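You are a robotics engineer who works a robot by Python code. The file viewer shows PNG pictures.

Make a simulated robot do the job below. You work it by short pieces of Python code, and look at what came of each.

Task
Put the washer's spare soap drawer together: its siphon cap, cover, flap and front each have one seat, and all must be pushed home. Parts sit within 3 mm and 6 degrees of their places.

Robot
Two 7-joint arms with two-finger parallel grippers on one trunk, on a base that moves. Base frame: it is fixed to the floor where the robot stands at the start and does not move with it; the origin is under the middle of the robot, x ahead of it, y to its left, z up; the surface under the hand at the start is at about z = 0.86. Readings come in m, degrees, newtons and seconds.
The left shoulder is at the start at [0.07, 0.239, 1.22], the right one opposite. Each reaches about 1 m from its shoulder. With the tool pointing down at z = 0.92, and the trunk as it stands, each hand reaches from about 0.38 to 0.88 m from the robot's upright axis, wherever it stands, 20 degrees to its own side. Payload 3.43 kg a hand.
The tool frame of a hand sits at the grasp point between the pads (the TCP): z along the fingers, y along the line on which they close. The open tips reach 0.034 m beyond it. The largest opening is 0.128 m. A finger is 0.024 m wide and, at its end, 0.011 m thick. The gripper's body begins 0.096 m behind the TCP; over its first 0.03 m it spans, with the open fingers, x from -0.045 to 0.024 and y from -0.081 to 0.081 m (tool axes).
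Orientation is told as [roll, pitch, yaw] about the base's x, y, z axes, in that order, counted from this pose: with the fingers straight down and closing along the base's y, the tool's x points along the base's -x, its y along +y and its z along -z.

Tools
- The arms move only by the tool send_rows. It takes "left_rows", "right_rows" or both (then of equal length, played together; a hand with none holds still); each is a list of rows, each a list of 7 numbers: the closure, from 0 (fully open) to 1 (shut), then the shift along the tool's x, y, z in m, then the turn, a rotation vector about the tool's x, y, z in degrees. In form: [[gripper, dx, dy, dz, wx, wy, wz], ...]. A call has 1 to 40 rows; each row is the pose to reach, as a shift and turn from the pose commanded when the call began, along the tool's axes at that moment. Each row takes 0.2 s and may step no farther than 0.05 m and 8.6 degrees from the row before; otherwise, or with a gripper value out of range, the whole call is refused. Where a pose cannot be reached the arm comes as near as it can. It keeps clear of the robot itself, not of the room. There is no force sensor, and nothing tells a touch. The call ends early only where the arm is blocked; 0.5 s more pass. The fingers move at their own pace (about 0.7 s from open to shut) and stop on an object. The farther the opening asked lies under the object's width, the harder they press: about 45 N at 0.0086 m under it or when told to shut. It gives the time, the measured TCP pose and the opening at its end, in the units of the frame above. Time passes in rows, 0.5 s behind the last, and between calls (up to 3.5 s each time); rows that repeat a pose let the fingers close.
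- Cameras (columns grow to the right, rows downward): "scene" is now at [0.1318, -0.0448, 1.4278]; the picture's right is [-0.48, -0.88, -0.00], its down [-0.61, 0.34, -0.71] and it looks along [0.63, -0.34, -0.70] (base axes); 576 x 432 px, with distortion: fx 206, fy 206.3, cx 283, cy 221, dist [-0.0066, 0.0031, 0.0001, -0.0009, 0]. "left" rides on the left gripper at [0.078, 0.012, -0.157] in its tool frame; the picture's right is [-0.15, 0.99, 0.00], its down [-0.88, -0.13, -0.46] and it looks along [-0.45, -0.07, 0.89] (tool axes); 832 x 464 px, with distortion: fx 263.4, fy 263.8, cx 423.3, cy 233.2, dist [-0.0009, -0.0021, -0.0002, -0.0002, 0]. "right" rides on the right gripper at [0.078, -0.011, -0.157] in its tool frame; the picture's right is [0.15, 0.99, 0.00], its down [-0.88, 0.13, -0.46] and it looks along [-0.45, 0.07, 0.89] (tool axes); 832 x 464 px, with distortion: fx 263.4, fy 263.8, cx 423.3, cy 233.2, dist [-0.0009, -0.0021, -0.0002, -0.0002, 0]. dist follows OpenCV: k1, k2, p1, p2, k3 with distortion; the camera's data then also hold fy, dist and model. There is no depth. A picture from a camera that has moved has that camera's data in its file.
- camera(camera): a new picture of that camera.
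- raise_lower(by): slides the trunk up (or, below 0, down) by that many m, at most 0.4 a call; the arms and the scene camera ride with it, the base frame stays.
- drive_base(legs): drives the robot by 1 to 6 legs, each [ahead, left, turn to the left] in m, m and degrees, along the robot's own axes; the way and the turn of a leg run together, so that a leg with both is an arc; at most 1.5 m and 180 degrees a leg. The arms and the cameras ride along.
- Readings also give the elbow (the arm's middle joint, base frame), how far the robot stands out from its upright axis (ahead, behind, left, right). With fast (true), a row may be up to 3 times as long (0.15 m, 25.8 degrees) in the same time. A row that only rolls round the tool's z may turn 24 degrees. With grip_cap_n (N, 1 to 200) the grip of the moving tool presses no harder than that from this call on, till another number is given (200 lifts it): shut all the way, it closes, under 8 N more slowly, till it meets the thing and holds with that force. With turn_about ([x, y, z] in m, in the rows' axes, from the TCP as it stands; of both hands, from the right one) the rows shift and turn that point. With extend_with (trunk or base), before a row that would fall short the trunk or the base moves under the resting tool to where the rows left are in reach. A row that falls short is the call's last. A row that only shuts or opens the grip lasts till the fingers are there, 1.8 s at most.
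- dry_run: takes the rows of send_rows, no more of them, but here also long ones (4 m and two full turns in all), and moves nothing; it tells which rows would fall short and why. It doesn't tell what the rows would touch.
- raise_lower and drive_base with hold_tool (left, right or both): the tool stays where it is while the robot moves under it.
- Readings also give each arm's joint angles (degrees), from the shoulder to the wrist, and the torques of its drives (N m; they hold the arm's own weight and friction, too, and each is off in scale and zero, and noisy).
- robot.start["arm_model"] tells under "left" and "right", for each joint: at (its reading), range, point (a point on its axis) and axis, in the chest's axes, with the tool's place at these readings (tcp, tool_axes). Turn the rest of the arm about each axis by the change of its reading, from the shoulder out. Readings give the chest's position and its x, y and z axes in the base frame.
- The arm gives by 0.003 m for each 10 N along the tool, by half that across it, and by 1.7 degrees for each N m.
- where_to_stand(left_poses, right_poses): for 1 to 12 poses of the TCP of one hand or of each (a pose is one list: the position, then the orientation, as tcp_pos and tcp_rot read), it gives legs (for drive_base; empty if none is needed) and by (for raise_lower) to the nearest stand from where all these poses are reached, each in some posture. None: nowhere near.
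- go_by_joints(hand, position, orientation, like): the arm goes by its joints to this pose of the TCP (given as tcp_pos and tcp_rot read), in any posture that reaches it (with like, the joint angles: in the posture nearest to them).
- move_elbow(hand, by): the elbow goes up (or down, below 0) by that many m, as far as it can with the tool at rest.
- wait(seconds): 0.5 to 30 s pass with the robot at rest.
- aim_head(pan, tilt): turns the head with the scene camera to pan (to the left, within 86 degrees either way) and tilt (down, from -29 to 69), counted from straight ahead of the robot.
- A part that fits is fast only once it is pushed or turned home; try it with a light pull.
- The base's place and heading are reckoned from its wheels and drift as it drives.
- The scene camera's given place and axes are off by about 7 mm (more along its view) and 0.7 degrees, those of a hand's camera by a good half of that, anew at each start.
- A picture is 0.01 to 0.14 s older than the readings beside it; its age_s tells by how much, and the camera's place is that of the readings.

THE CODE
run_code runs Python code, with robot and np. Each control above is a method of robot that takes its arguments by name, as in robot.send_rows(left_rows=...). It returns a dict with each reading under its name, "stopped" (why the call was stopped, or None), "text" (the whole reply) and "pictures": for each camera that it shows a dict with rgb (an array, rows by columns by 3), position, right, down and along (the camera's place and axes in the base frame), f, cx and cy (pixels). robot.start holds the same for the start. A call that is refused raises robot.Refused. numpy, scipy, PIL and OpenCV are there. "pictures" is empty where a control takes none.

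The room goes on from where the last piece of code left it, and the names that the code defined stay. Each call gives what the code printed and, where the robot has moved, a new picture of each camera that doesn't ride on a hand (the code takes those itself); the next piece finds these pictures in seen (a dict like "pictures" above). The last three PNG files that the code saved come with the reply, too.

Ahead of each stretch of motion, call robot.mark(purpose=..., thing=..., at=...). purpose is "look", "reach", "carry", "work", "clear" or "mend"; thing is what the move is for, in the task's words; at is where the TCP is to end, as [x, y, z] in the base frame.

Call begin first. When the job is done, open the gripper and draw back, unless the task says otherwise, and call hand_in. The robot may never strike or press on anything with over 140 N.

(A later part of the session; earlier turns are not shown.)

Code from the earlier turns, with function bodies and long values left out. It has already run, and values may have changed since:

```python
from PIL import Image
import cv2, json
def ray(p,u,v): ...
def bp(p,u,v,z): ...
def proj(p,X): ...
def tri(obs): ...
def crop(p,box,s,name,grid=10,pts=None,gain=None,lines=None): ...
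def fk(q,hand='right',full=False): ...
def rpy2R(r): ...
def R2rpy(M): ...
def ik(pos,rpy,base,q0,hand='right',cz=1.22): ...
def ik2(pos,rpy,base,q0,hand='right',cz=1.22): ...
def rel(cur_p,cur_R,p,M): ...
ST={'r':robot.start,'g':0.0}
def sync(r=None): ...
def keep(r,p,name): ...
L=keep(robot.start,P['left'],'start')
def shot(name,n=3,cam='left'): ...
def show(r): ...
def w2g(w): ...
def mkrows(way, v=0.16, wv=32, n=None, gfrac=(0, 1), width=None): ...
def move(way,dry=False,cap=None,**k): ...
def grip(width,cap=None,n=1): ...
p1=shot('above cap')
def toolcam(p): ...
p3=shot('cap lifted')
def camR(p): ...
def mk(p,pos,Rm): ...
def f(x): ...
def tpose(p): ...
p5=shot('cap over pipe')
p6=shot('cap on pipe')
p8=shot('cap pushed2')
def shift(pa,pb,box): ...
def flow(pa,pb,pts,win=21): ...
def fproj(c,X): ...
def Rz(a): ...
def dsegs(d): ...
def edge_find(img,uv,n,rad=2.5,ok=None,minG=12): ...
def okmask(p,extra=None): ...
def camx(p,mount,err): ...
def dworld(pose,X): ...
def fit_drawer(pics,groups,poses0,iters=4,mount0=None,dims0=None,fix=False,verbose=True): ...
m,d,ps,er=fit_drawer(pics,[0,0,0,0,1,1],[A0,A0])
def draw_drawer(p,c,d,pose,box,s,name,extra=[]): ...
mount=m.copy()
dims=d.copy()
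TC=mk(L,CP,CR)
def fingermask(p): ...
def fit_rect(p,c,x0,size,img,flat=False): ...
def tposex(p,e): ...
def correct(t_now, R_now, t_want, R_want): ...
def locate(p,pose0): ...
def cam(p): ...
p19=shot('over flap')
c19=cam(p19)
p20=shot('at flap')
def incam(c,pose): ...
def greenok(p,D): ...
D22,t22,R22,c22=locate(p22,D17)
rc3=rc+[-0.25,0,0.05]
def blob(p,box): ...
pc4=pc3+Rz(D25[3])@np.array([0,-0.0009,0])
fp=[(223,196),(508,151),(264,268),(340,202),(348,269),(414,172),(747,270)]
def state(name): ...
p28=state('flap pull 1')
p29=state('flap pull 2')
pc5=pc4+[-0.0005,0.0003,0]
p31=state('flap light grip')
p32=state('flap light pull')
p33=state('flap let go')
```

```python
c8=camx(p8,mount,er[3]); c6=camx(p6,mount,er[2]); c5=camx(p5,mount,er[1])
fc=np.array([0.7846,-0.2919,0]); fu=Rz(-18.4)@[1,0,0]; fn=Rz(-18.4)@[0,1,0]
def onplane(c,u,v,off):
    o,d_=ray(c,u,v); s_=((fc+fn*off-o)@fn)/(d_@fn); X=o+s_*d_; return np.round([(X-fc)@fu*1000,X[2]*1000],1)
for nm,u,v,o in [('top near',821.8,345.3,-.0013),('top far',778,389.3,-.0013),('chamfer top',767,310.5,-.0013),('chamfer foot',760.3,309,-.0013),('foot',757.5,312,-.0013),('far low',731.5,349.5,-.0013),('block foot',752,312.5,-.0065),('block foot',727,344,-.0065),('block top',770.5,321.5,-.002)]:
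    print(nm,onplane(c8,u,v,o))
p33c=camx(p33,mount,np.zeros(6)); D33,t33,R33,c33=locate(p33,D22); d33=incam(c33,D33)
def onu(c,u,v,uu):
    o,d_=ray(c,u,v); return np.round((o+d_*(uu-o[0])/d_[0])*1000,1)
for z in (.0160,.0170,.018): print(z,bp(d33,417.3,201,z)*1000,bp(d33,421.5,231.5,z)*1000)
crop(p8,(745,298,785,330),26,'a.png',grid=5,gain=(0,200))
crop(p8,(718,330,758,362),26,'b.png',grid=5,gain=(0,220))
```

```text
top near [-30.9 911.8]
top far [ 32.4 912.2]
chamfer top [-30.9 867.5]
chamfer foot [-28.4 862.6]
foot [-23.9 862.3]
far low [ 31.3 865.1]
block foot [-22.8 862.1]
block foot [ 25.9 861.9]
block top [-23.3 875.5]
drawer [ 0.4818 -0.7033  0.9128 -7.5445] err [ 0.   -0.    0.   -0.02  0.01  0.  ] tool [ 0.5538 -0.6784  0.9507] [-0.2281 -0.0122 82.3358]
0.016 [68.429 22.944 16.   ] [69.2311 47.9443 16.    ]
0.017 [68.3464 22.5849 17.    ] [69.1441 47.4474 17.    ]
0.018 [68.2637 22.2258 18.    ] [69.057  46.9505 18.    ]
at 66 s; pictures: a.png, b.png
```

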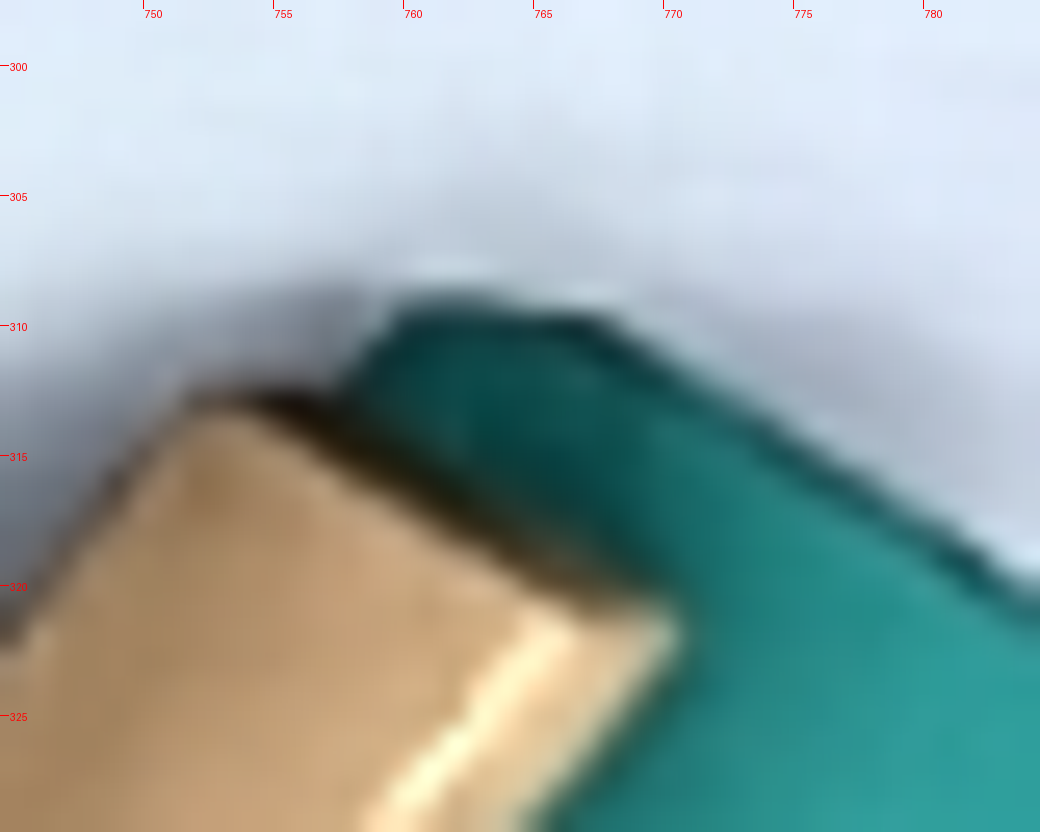

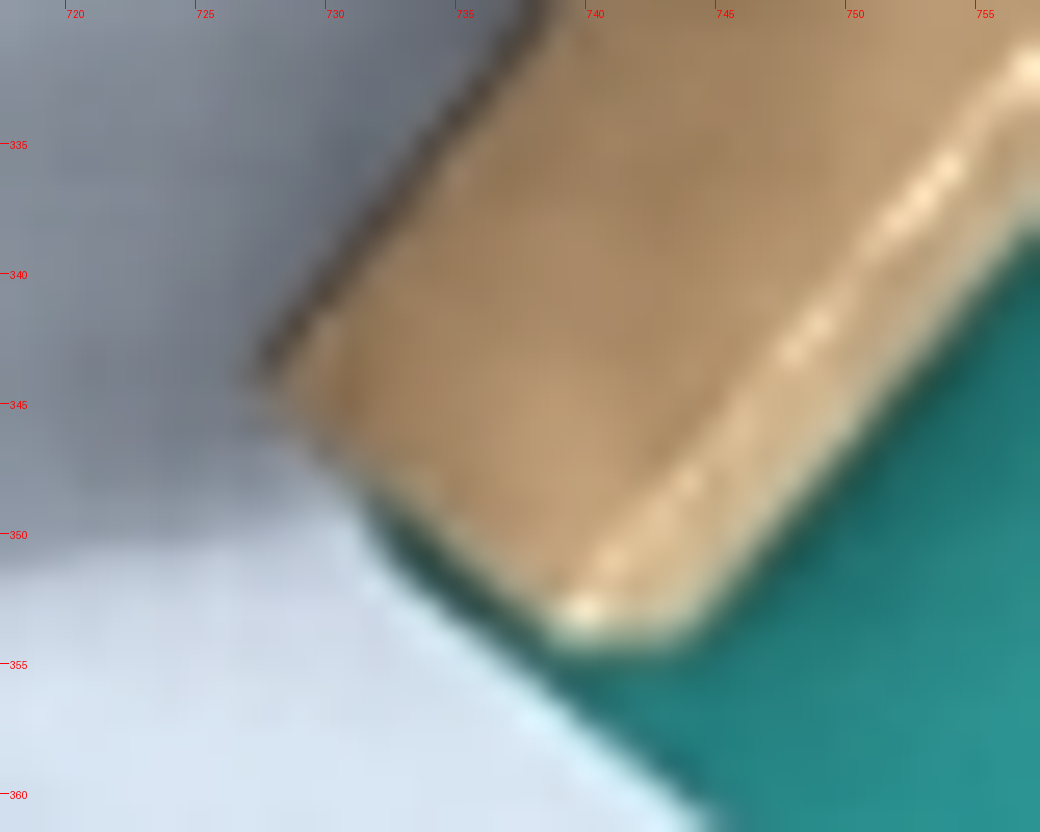

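```python
robot.mark(purpose='work',thing='flap',at=[0.554,-0.678,0.950])
pc6=ST['p'].copy()+[0.0004,0.0003,0]
grip(0)
move([([pc6[0],pc6[1],0.936],rc3)],v=0.035)
p34=state('flap pressed4'); print(flow(p33,p34,fp[:3]+[(417,201),(420,231)],win=11).astype(float).round(2).tolist())
robot.mark(purpose='clear',thing='flap',at=[0.556,-0.674,1.0])
move([([pc6[0],pc6[1],0.947],rc3)],v=0.05)
grip(0.03)
p35=state('flap released'); crop(p35,(395,155,440,255),12,'a.png',grid=5)
cL=cam(L); c1=cam(p1); c3=cam(p3)
H={}
for nm,a,b in [('junction near',(154.3,83),(208.3,82.5)),('top near',(165.5,86.3),(216,85.8)),('bot near',(193,87.3),(235.3,87)),('notch n top',(169.3,167.7),(214.8,151.8)),('notch n bot',(193.5,161.5),(231,148)),('notch f top',(169.5,173.3),(214.5,156.3)),('notch f bot',(193.7,167),(231,152.3)),('far top',(174,254),(213.5,226)),('far bot',(194.3,241.5),(227.5,217.5)),
  ('FT near back',(129,51),(194,58)),('FT near front',(89.5,36),(165,47.5)),('FT far back',(150,275.5),(194,243.3)),('FT far front',(124,269),(173,237)),('FB near back',(208,64),(245,69)),('FB far back',(206,239.5),(234.5,217.5))]:
    X,e=tri([(c1,*a),(c3,*b)]); H[nm]=X; print(nm,X,e)
print(bp(c19,391.5,71.5,.94),bp(c19,422.5,67,.94),bp(c19,428.3,39.5,.918))
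```

```text
t 66.6 stopped None pos [0.554, -0.6778, 0.9516] rot [-0.2, -0.1, 82.3] w 0.0107
 q [83.5, 8.8, -87.0, 84.7, -96.9, 91.3, 0.0] tq [28.66, 0.37, 9.8, -0.15, 0.0, 0.07, -0.14] chest [0.0049, -0.4067, 1.2328]
 meas-cmd mm [0.8 0.2 1.6] deg [-0.15 -0.14 -0.09]
t 67.5 stopped None pos [0.5538, -0.6783, 0.9514] rot [-0.4, -0.1, 82.2] w 0.0107
 q [83.3, 8.5, -87.1, 84.1, -97.1, 91.2, -0.5] tq [15.04, 1.12, 1.35, -1.16, -0.3, -0.55, -0.13] chest [0.0035, -0.4066, 1.2327]
 meas-cmd mm [ 0.2 -0.6 15.4] deg [-0.17 -0.34 -0.19]
drawer [ 0.4818 -0.7024  0.9137 -7.5616] err [ 0.   -0.    0.   -0.03  0.01  0.  ] tool [ 0.5539 -0.6772  0.9515] [-0.3595 -0.0365 82.2748]
flap foot - slot [ -0.5153  -0.0173 -45.7188]
[[0.1, -0.41], [0.31, -0.32], [0.13, -0.31], [0.55, -0.47], [9.58, 28.31]]
t 68.1 stopped None pos [0.5552, -0.6792, 0.9514] rot [-0.2, 0.0, 82.2] w 0.0107
 q [83.4, 8.6, -87.0, 84.4, -96.9, 91.3, -0.3] tq [24.86, 1.9, 6.99, -0.34, -0.11, 0.04, -0.11] chest [0.0048, -0.4073, 1.2314]
 meas-cmd mm [ 1.6 -1.5  4.4] deg [-0.25 -0.12 -0.19]
t 68.6 stopped None pos [0.5545, -0.6773, 0.9474] rot [0.0, -0.1, 82.3] w 0.0295
 q [83.2, 8.8, -87.1, 84.5, -97.0, 91.1, -0.3] tq [28.58, 1.28, 9.83, 0.76, -0.13, -0.04, -0.03] chest [0.0052, -0.4093, 1.2327]
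 meas-cmd mm [0.9 0.4 0.4] deg [-0.12  0.06 -0.09]
drawer [ 0.4819 -0.7032  0.9123 -7.5891] err [ 0.   -0.    0.   -0.01  0.01  0.  ] tool [ 0.5547 -0.6773  0.9476] [ 0.0048 -0.1032 82.268 ]
flap foot - slot [ -0.5425   0.9064 -48.2648]
junction near [ 0.5399 -0.1862  0.9227] [array([-0. , -0.1]), array([0. , 0.1])]
top near [ 0.5419 -0.1844  0.9163] [array([0.1, 0.3]), array([-0.1, -0.2])]
bot near [ 0.5416 -0.1775  0.8992] [array([0.2, 0.4]), array([-0.1, -0.3])]
notch n top [ 0.6015 -0.1973  0.9215] [array([0.2, 0.2]), array([-0.1, -0.2])]
notch n bot [ 0.6022 -0.198   0.8953] [array([0.1, 0.1]), array([-0.1, -0.1])]
notch f top [ 0.6061 -0.1986  0.9217] [array([0.1, 0.1]), array([-0.1, -0.1])]
notch f bot [ 0.6064 -0.1975  0.8977] [array([-0., -0.]), array([0., 0.])]
far top [ 0.6848 -0.2187  0.9242] [array([0.4, 0.3]), array([-0.3, -0.3])]
far bot [ 0.6864 -0.2208  0.8972] [array([0.2, 0.2]), array([-0.2, -0.2])]
FT near back [ 0.5225 -0.1831  0.9371] [array([0.1, 0.2]), array([-0. , -0.1])]
FT near front [ 0.5169 -0.2034  0.9384] [array([0.4, 0.9]), array([-0.2, -0.7])]
FT far back [ 0.7011 -0.2347  0.9381] [array([0.3, 0.2]), array([-0.3, -0.2])]
FT far front [ 0.6935 -0.2526  0.9407] [array([0.2, 0.1]), array([-0.1, -0.1])]
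FB near back [ 0.524  -0.1815  0.8703] [array([0.3, 0.9]), array([-0.2, -0.7])]
FB far back [ 0.6987 -0.2306  0.8718] [array([-0., -0.]), array([0., 0.])]
[ 0.6928 -0.2694  0.94  ] [ 0.7002 -0.248   0.94  ] [ 0.6844 -0.2355  0.918 ]
at 69 s; pictures: scene, a.png
```

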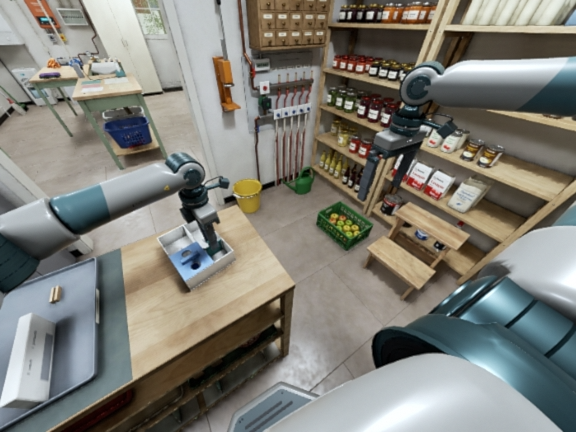

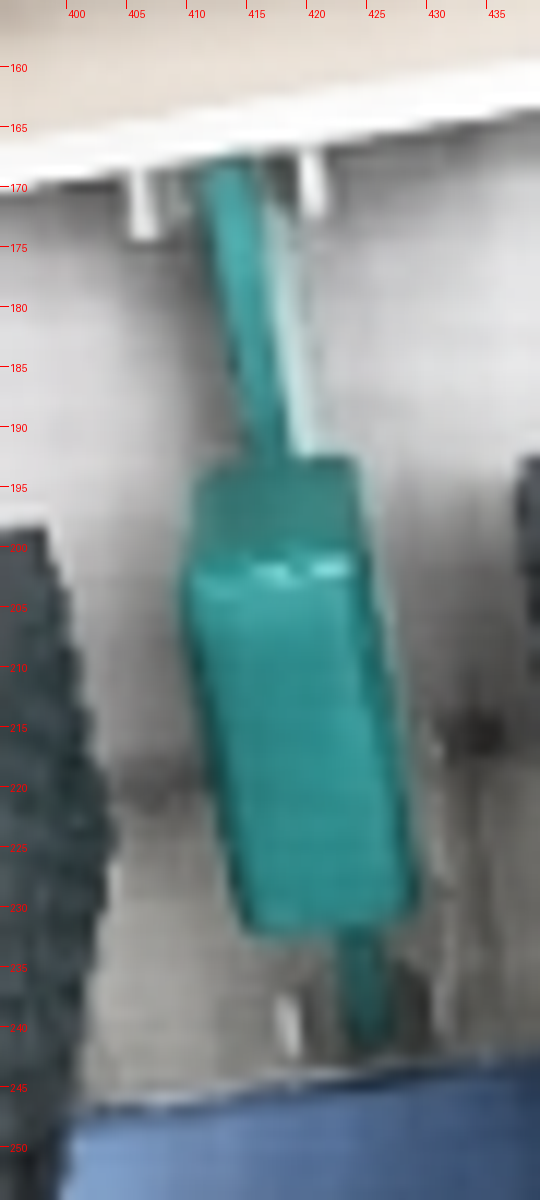

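```python
robot.mark(purpose='reach',thing='front',at=[0.607,-0.2335,0.958])
way=[([pc6[0],pc6[1]+.002,0.99],[0,0,82]),([0.565,-0.61,1.025],[0,0,60]),([0.598,-0.34,1.035],[0,0,4]),([0.607,-0.2335,1.01],[0,0,-15.7])]
move(way,dry=True,v=0.2,wv=36,width=0.05,gfrac=(.3,1))
move(way,v=0.2,wv=36,width=0.05,gfrac=(.3,1))
p36=shot('over front'); c36=cam(p36); print(tpose(p36)[0],R2rpy(tpose(p36)[1])); Image.fromarray(p36['rgb']).resize((1664,928),Image.BICUBIC).save('a.png')
crop(p36,(360,40,480,300),5,'b.png')
```

```text
19 every row is in reach
t 73.4 stopped None pos [0.6085, -0.2319, 1.0096] rot [-0.4, 0.0, -15.5] w 0.0496
 q [86.0, 68.5, -81.7, 119.2, -88.9, 94.2, -122.9] tq [17.76, 3.48, 9.56, -0.55, 0.08, 0.09, -0.02] chest [0.005, -0.4048, 1.2259]
 meas-cmd mm [ 1.5  1.6 -0.4] deg [-0.39  0.11  0.2 ]
[ 0.6085 -0.2323  1.0094] [ -0.3979  -0.0204 -15.4735]
at 73 s; pictures: scene, a.png, b.png
```

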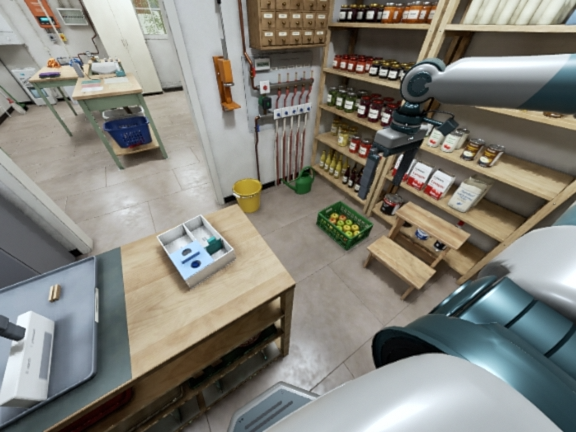

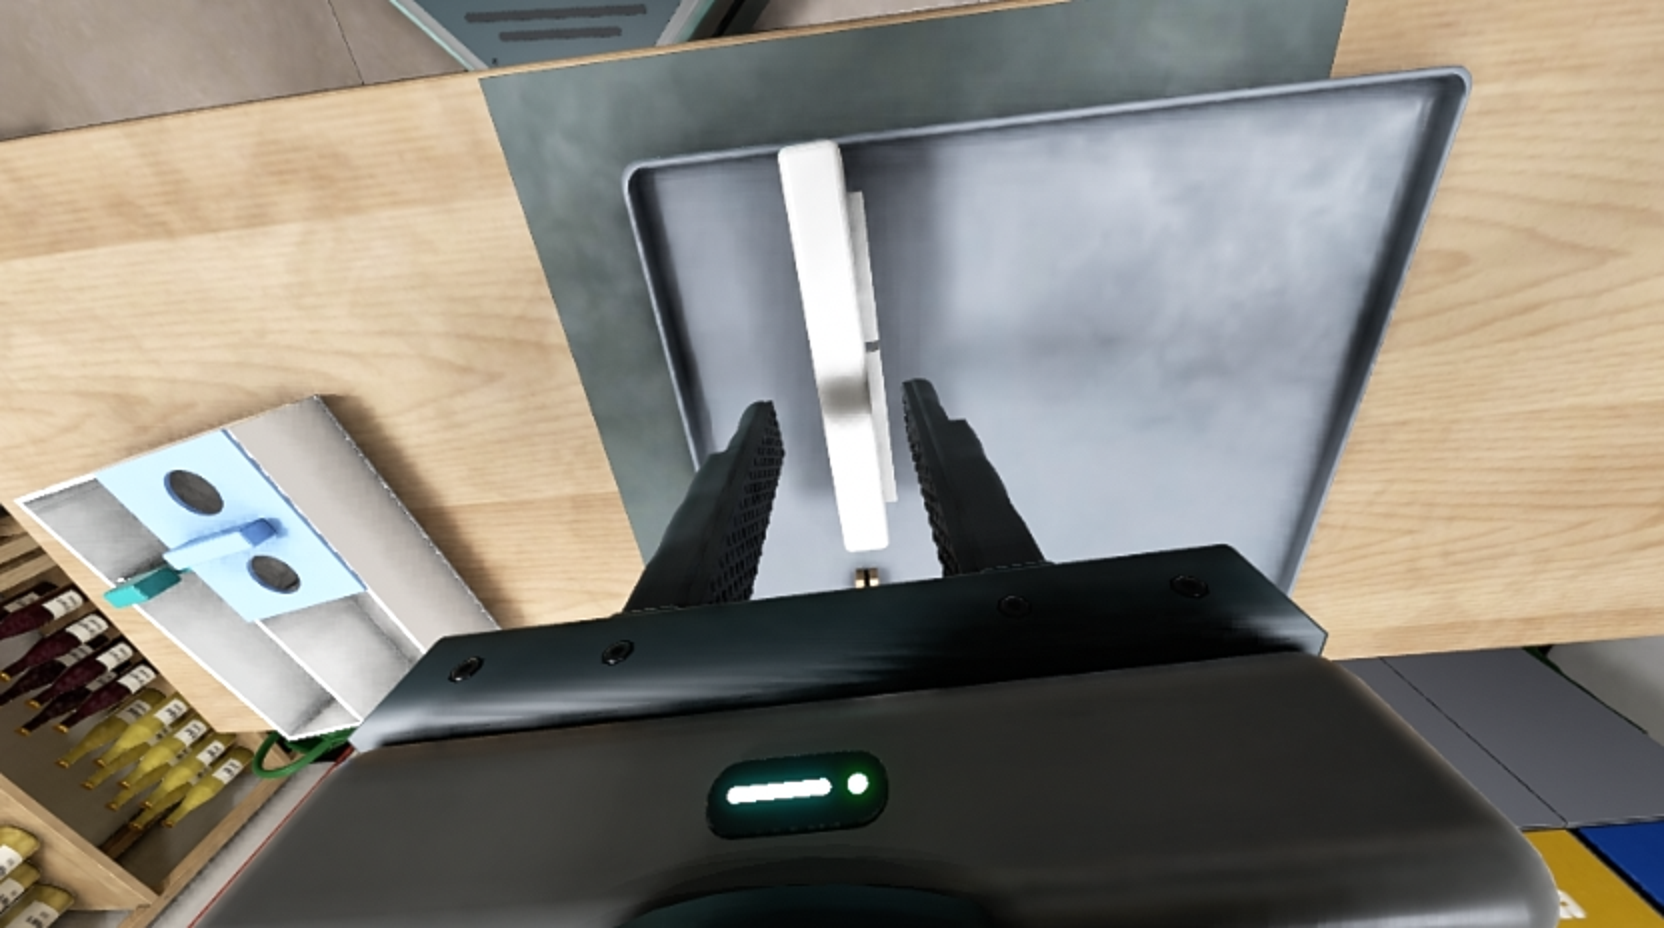

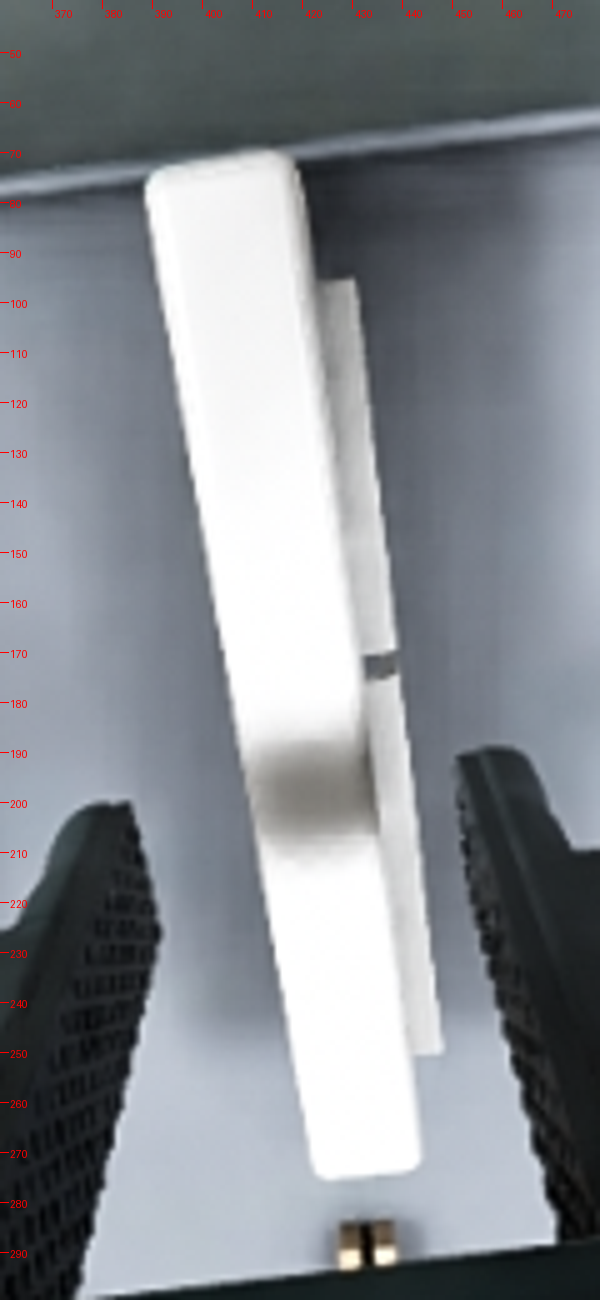

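```python
print('hook far top',tri([(c19,428.4,39.4),(c36,448,249.8)]))
print('top far mid',tri([(c19,407,70.3),(c36,433,274.3)]))
t36,R36=tpose(p36)
for z in (.938,.940):
    cs=np.array([bp(c36,u,v,z) for u,v in [(388,73.5),(418.5,68.8),(444,273.3),(422,275.5)]]); print(cs,cs.mean(0),np.linalg.norm(cs[1]-cs[0]),np.linalg.norm(cs[2]-cs[1]),np.degrees(np.arctan2(*(cs[2]-cs[1])[1::-1])),np.degrees(np.arctan2(*(cs[3]-cs[0])[1::-1])))
hs=np.array([bp(c36,u,v,.921) for u,v in [(430.3,95),(439,169.5),(439.5,174.3),(448,249.8)]]); print(hs,np.linalg.norm(np.diff(hs,axis=0),axis=1),np.degrees(np.arctan2(*(hs[3]-hs[0])[1::-1])))
crop(p36,(380,60,445,115),16,'a.png',grid=5)
crop(p36,(410,235,460,285),18,'b.png',grid=5)
```

```text
hook far top (array([ 0.6847, -0.235 ,  0.9192]), [array([ 0.7, -0.1]), array([-0.5,  0. ])])
top far mid (array([ 0.6968, -0.2586,  0.9362]), [array([ 0.6, -0.1]), array([-0.4,  0.1])])
[[ 0.5125 -0.2164  0.938 ]
 [ 0.5191 -0.1942  0.938 ]
 [ 0.6992 -0.2464  0.938 ]
 [ 0.6924 -0.2691  0.938 ]] [ 0.6058 -0.2315  0.938 ] 0.023172311116996764 0.18752058648793968 -16.165395682534484 -16.324382634503603
[[ 0.5127 -0.2162  0.94  ]
 [ 0.5193 -0.1942  0.94  ]
 [ 0.6979 -0.246   0.94  ]
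 [ 0.6911 -0.2684  0.94  ]] [ 0.6052 -0.2312  0.94  ] 0.02297157159038376 0.18589611348774027 -16.165395682534488 -16.324382634503607
[[ 0.5386 -0.1927  0.921 ]
 [ 0.5989 -0.2098  0.921 ]
 [ 0.6033 -0.2111  0.921 ]
 [ 0.6838 -0.2343  0.921 ]] [0.0626 0.0046 0.0838] -15.993525390325685
at 73 s; pictures: a.png, b.png
```

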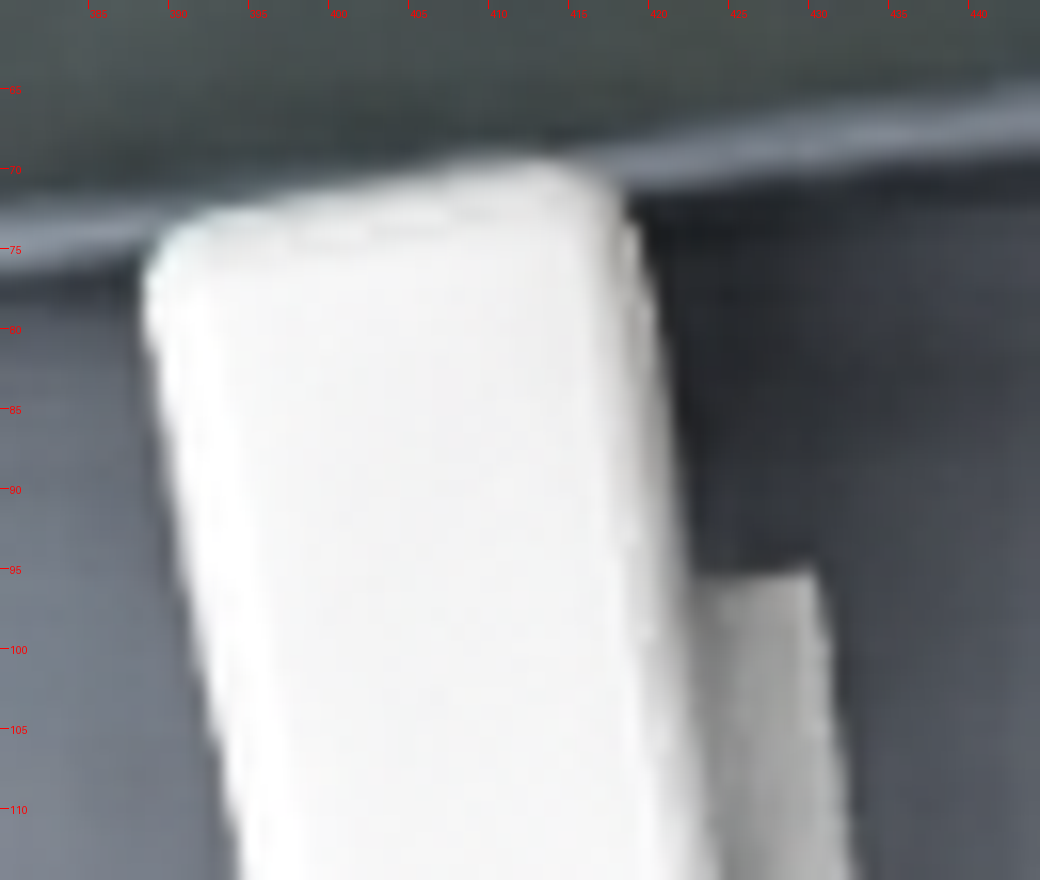

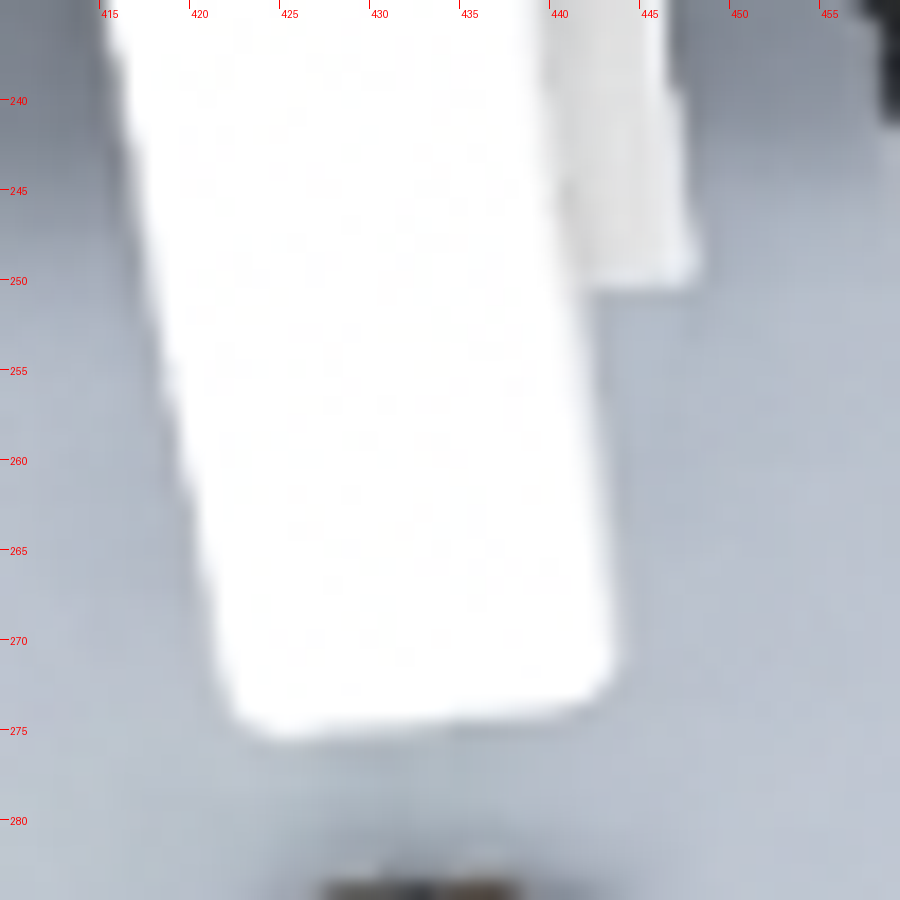

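```python
pc,rc=correct(t36,R36,np.array([0.6058,-0.2317,0.9575]),rpy2R([-0.1,0,-16.1]))
move([(pc,rc)],v=0.09,width=0.04,gfrac=(0.2,0.8))
p37=shot('at front'); print(tpose(p37)[0],R2rpy(tpose(p37)[1]))
grip(0)
p38=shot('front gripped'); print(tpose(p38)[0],R2rpy(tpose(p38)[1]))
crop(p37,(350,40,490,310),5,'a.png');crop(p38,(350,40,490,310),5,'b.png')
```

```text
t 74.8 stopped None pos [0.6042, -0.2325, 0.9573] rot [0.1, -0.3, -16.1] w 0.0409
 q [80.6, 68.5, -83.7, 119.9, -94.5, 89.4, -122.9] tq [16.94, 4.53, 9.1, 0.12, -0.1, -0.06, -0.08] chest [0.0048, -0.4047, 1.2259]
 meas-cmd mm [-0.1  0.4 -0.8] deg [-0.28 -0.25  0.23]
[ 0.6042 -0.233   0.9574] [  0.073   -0.2317 -16.0568]
t 76.1 stopped None pos [0.6049, -0.2327, 0.958] rot [0.2, -0.3, -16.1] w 0.0228
 q [80.6, 68.4, -83.7, 119.7, -94.5, 89.4, -123.0] tq [16.07, 4.32, 9.06, -0.01, -0.33, -0.22, -0.02] chest [0.0045, -0.4046, 1.2259]
 meas-cmd mm [ 0.6  0.2 -0.1] deg [-0.18 -0.28  0.23]
[ 0.6044 -0.2326  0.9578] [  0.1358  -0.2279 -16.0476]
at 76 s; pictures: scene, a.png, b.png
```

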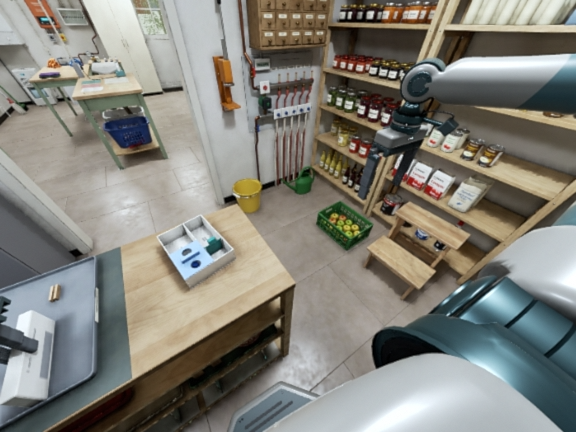

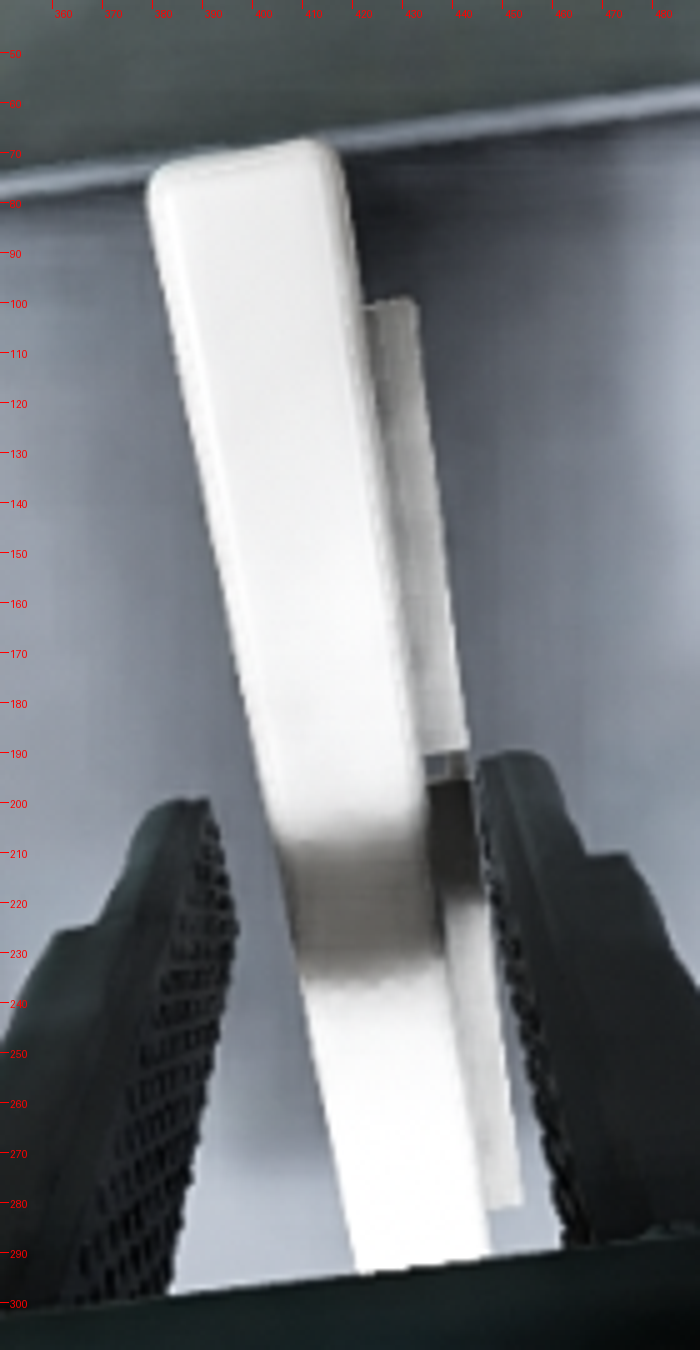

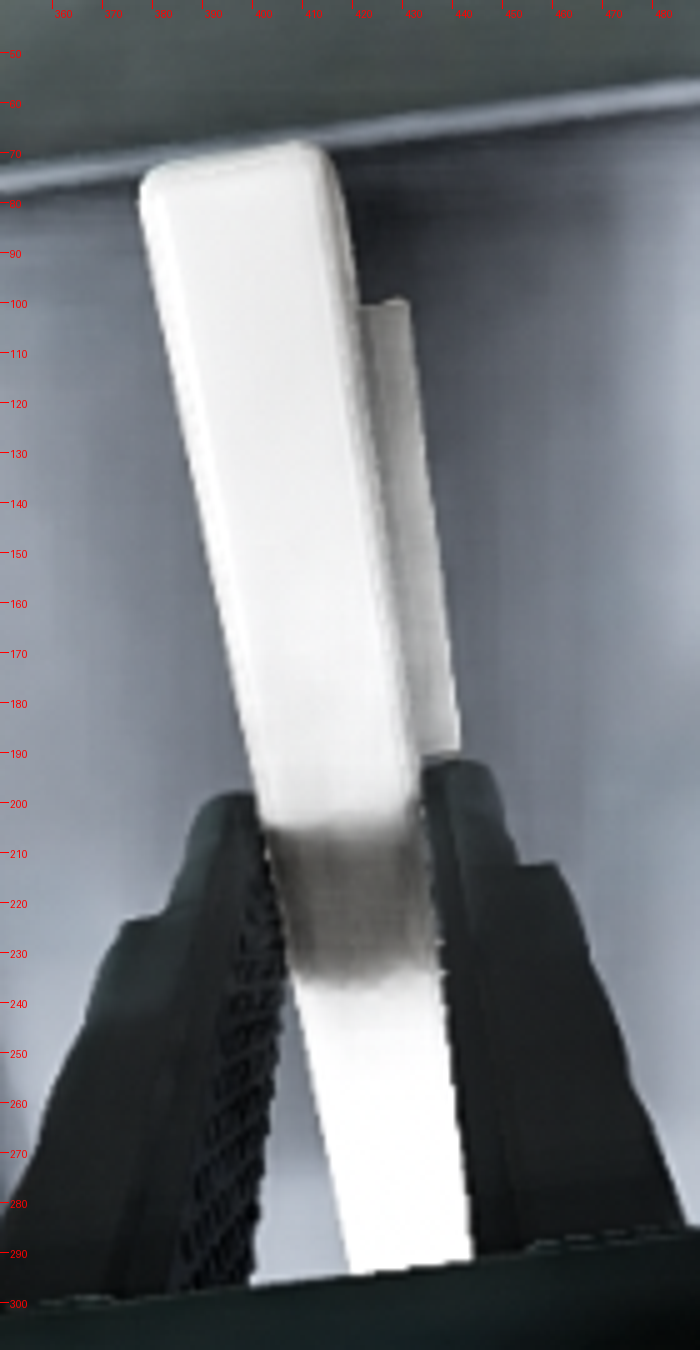

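```python
c37=cam(p37)
for a,b in [((430.3,95),(432.8,99)),((439,169.5),(443.3,189.3)),((439.5,174.3),(443.9,195.2)),((448,249.8),(454,280.3))]:
    print(tri([(c36,*a),(c37,*b)]))
print(tri([(c19,428.4,39.4),(c36,448,249.8),(c37,454,280.3)]))
for z in (.037,.038,.039):
    hs=np.array([bp(TC,u,v,z) for u,v in [(431.3,99.3),(441.7,189),(442.2,194.9),(452.3,280.2)]]); print(z,np.round(hs[:,:2]*1000,1).tolist(),np.round(np.linalg.norm(np.diff(hs,axis=0),axis=1)*1000,1))
print('panel front edge',[np.round(bp(TC,u,v,.021)*1000,1) for u,v in [(378,85),(401.3,198),(419.7,293)]])
# lip seen from the far end
def fr(X): return np.round(Rz(-16.1).T@(X-[0.6058,-0.2315,0])*1000,1)
hf=tri([(c19,428.4,39.4),(c36,448,249.8)])[0]; print('hook far corner',fr(hf))
ax=Rz(-16.1)@[1,0,0]
def onend(c,u,v,P0):
    o,d_=ray(c,u,v); return o+d_*((P0-o)@ax)/(d_@ax)
for u,v in [(428.4,39.4),(428.5,45.3),(425.1,45.4),(425.1,41),(420.3,42)]: print((u,v),fr(onend(c19,u,v,hf)))
print('panel back', fr(bp(c19,423.3,70,.90)),fr(bp(c19,420.3,42,.90)),fr(bp(c19,420.3,42,.865)),'front',fr(bp(c19,391,68,.936)))
crop(p19,(410,28,440,56),32,'a.png',grid=5,gain=(60,255))
```

```text
(array([ 0.5386, -0.1919,  0.8863]), [array([ 0.1, -0.1]), array([-0.1,  0.1])])
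(array([ 0.6015, -0.2107,  0.91  ]), [array([-0.3,  0.1]), array([ 0.4, -0.1])])
(array([ 0.6053, -0.2119,  0.913 ]), [array([-0.4,  0.1]), array([ 0.5, -0.1])])
(array([ 0.689, -0.236,  0.912]), [array([-0.4,  0.1]), array([ 0.4, -0.1])])
(array([ 0.6846, -0.2351,  0.9184]), [array([0.5, 0. ]), array([-0.6, -0.4]), array([0.3, 0.4])])
0.037 [[75.0, 19.2], [12.7, 18.8], [7.9, 18.6], [-75.1, 18.2]] [62.3  4.8 83. ]
0.038 [[75.0, 19.2], [12.4, 18.8], [7.5, 18.6], [-75.9, 18.3]] [62.6  4.8 83.4]
0.039 [[75.0, 19.2], [12.0, 18.8], [7.2, 18.6], [-76.7, 18.3]] [62.9  4.8 83.9]
panel front edge [array([ 87.4, -11.8,  21. ]), array([ 15.5, -11.2,  21. ]), array([-72.3, -11.6,  21. ])]
hook far corner [ 76.8  18.5 919.2]
(428.4, 39.4) [ 76.8  17.9 919.3]
(428.5, 45.3) [ 76.8  18.3 893.5]
(425.1, 45.4) [ 76.8  15.4 896.5]
(425.1, 41) [ 76.8  15.4 915.8]
(420.3, 42) [ 76.8  11.7 916. ]
panel back [ 94.   10.8 900. ] [ 74.3  11.8 900. ] [ 69.   12.2 865. ] front [ 91.5 -12.5 936. ]
at 76 s; pictures: a.png
```

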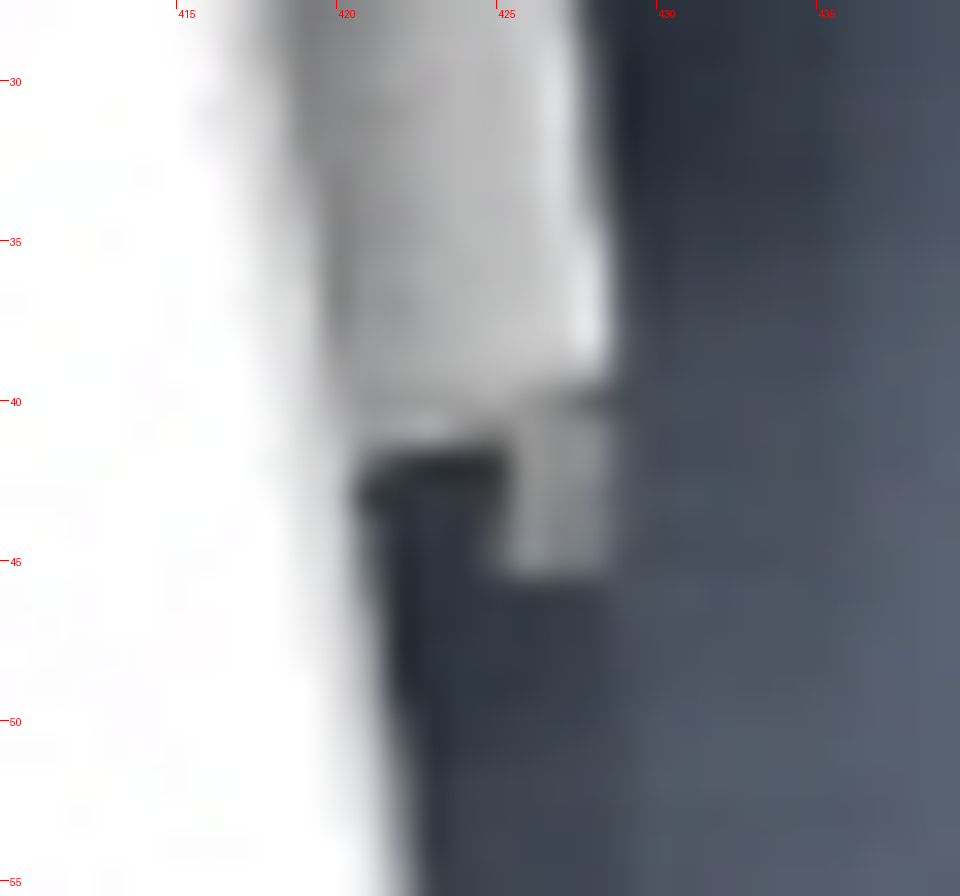

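```python
Dn=np.array([0.4819,-0.7030,0.9128,-7.57])
hk=np.array([0.0100,0.0138,0.0415]); seat=np.array([dims[0]-.00125,dims[3],0])
Rw=rpy2R([0,-0.2,Dn[3]+90]); tw=dworld(Dn,seat)-Rw@hk; print(tw)
robot.mark(purpose='carry',thing='front',at=[float(x) for x in tw])
p0=ST['p'].copy(); r0=R2rpy(ST['R']); uo=Rz(Dn[3])@[1,0,0]
hov=tw+uo*0.003; hov[2]=1.016
way=[(p0+[0.001,0,0.03],r0),(p0+[0.012,-0.035,0.085],[0,0,-8]),([0.70,-0.56,1.055],[0,-0.1,62]),(hov+[0.001,0.004,0.014],[0.1,-0.3,81.5]),(hov,[0.1,-0.3,Dn[3]+90])]
move(way,dry=True,v=0.17,wv=32)
move(way,v=0.17,wv=32)
p39=shot('front over wall'); p39['pose']=tpose(p39)
def frontok(p,D):
    c=cam(p); cov=fproj(c,dworld(D,np.array([[0,.0675,.003],[.1116,.0675,.003],[.1116,.1585,.003],[0,.1585,.003]])))
    X=np.array([[x,y,z] for x in (-.096,.095) for y in (-.013,.02) for z in (.018,.095)])
    return okmask(p,[cov,cv2.convexHull(fproj(TC,X).astype(np.int32))[:,0]])
p39['ok']=frontok(p39,Dn)
D39,t39,R39,c39=locate(p39,Dn)
print('hook - seat',Rz(D39[3]).T@(t39+R39@hk-dworld(D39,seat))*1000)
draw_drawer(p39,c39,dims,D39,(350,30,750,300),4,'a.png')
crop(p39,(350,40,490,310),5,'b.png')
```

```text
[ 0.7206 -0.6555  0.9543]
22 every row is in reach
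t 81.6 stopped None pos [0.725, -0.655, 1.016] rot [0.2, -0.2, 82.2] w 0.0228
 q [89.6, 6.0, -84.2, 50.9, -94.0, 94.2, -31.0] tq [33.43, 2.13, 7.77, -0.18, 0.1, 0.1, -0.13] chest [0.0061, -0.4083, 1.2324]
 meas-cmd mm [1.4 0.9 0. ] deg [-0.09  0.11 -0.23]
drawer [ 0.4826 -0.7025  0.9119 -7.6534] err [ 0.   -0.    0.   -0.01 -0.    0.  ] tool [ 0.7249 -0.6553  1.0159] [ 0.2056 -0.194  82.327 ]
hook - seat [ 3.3422  0.463  62.4753]
at 82 s; pictures: scene, a.png, b.png
```

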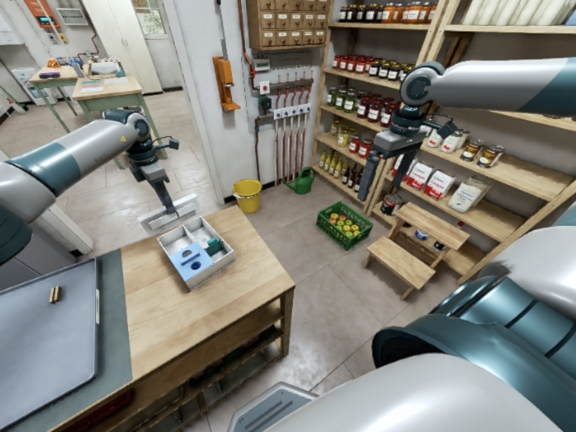

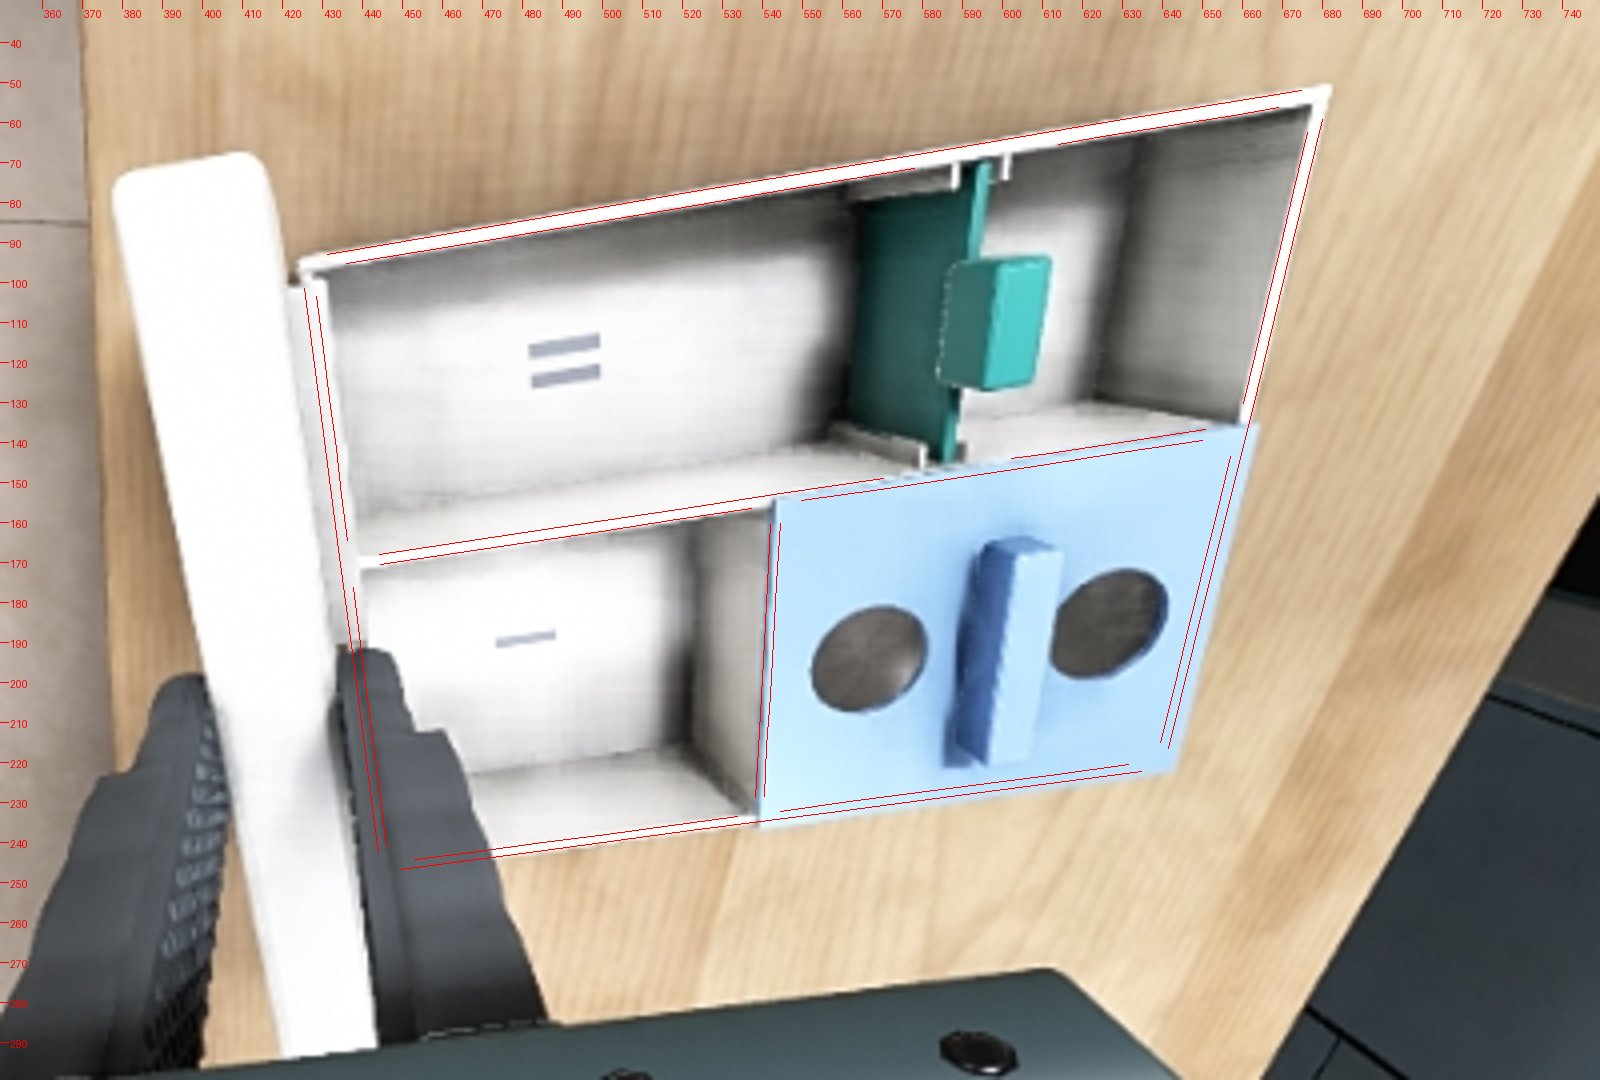

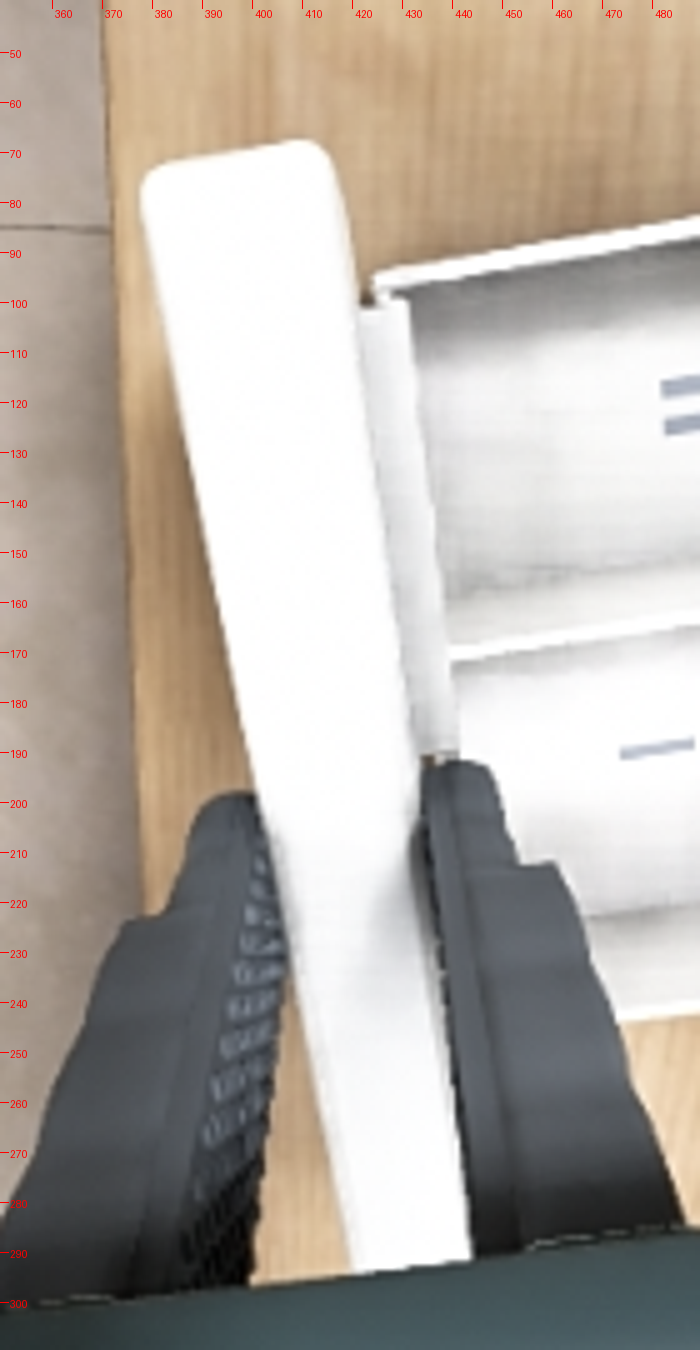

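```python
def lineY(p,y0,z,x0,x1,sg,ch=0):
    X=np.array([[x,y0,z] for x in np.linspace(x0,x1,40)]); uv=fproj(TC,X); tg=uv[-1]-uv[0]; tg/=np.linalg.norm(tg); n=np.array([-tg[1],tg[0]])
    if n[0]*sg<0: n=-n
    q,gd=edge_find(p['rgb'][...,ch].astype(float),uv,np.tile(n,(40,1)),rad=2,minG=8)
    Y=np.array([bp(TC,u,v,z) for u,v in q[gd]]); k=np.polyfit(Y[:,0],Y[:,1],1); return np.degrees(k[0]).round(2),round(k[1]*1000,2),gd.sum()
print('front edge',lineY(p38,-.0116,.021,.02,.085,-1),lineY(p38,-.0116,.021,-.07,-.025,-1),lineY(p39,-.0116,.021,.02,.085,-1,2),'hook',lineY(p38,.019,.038,.016,.072,1),'back',lineY(p38,.0118,.021,.078,.086,1))
Rw=rpy2R([0,-0.2,D39[3]+90]); tw=dworld(D39,seat)-Rw@hk; tw[2]=0.981
pc,rc=correct(t39,R39,tw,Rw); print(pc,rc)
move([(pc+uo*0.003+[0,0,0.016],rc),(pc+uo*0.0002,rc)],v=0.035)
p40=shot('hook near'); p40['pose']=tpose(p40); p40['ok']=frontok(p40,D39)
D40,t40,R40,c40=locate(p40,D39)
print('hook - seat',Rz(D40[3]).T@(t40+R40@hk-dworld(D40,seat))*1000, 'yaw',R2rpy(R40)[2]-90-D40[3])
crop(p40,(400,80,460,210),10,'b.png',grid=5)
crop(p40,(405,80,445,115),26,'a.png',grid=5)
```

```text
front edge (np.float64(-0.05), np.float64(-11.67), np.int64(40)) (np.float64(0.06), np.float64(-11.72), np.int64(40)) (np.float64(0.23), np.float64(-11.82), np.int64(40)) hook (np.float64(-0.01), np.float64(18.99), np.int64(40)) back (np.float64(-0.92), np.float64(13.97), np.int64(40))
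[ 0.7201 -0.6559  0.9811] [-0.1056 -0.3056 82.4499]
t 83.5 stopped None pos [0.7212, -0.6556, 0.982] rot [0.0, -0.2, 82.5] w 0.0228
 q [87.1, 6.5, -85.1, 52.4, -95.2, 91.7, -30.0] tq [32.82, 0.82, 8.28, -0.43, 0.17, 0.15, -0.19] chest [0.0062, -0.4083, 1.2324]
 meas-cmd mm [0.9 0.3 0.9] deg [-0.09  0.12  0.05]
drawer [ 0.4826 -0.7025  0.912  -7.5199] err [ 0.   -0.    0.   -0.01 -0.    0.  ] tool [ 0.7214 -0.6543  0.9818] [ 0.0493 -0.1865 82.5005]
hook - seat [ 0.0807  0.5214 28.3346] yaw 0.020417687034221643
at 84 s; pictures: scene, b.png, a.png
```

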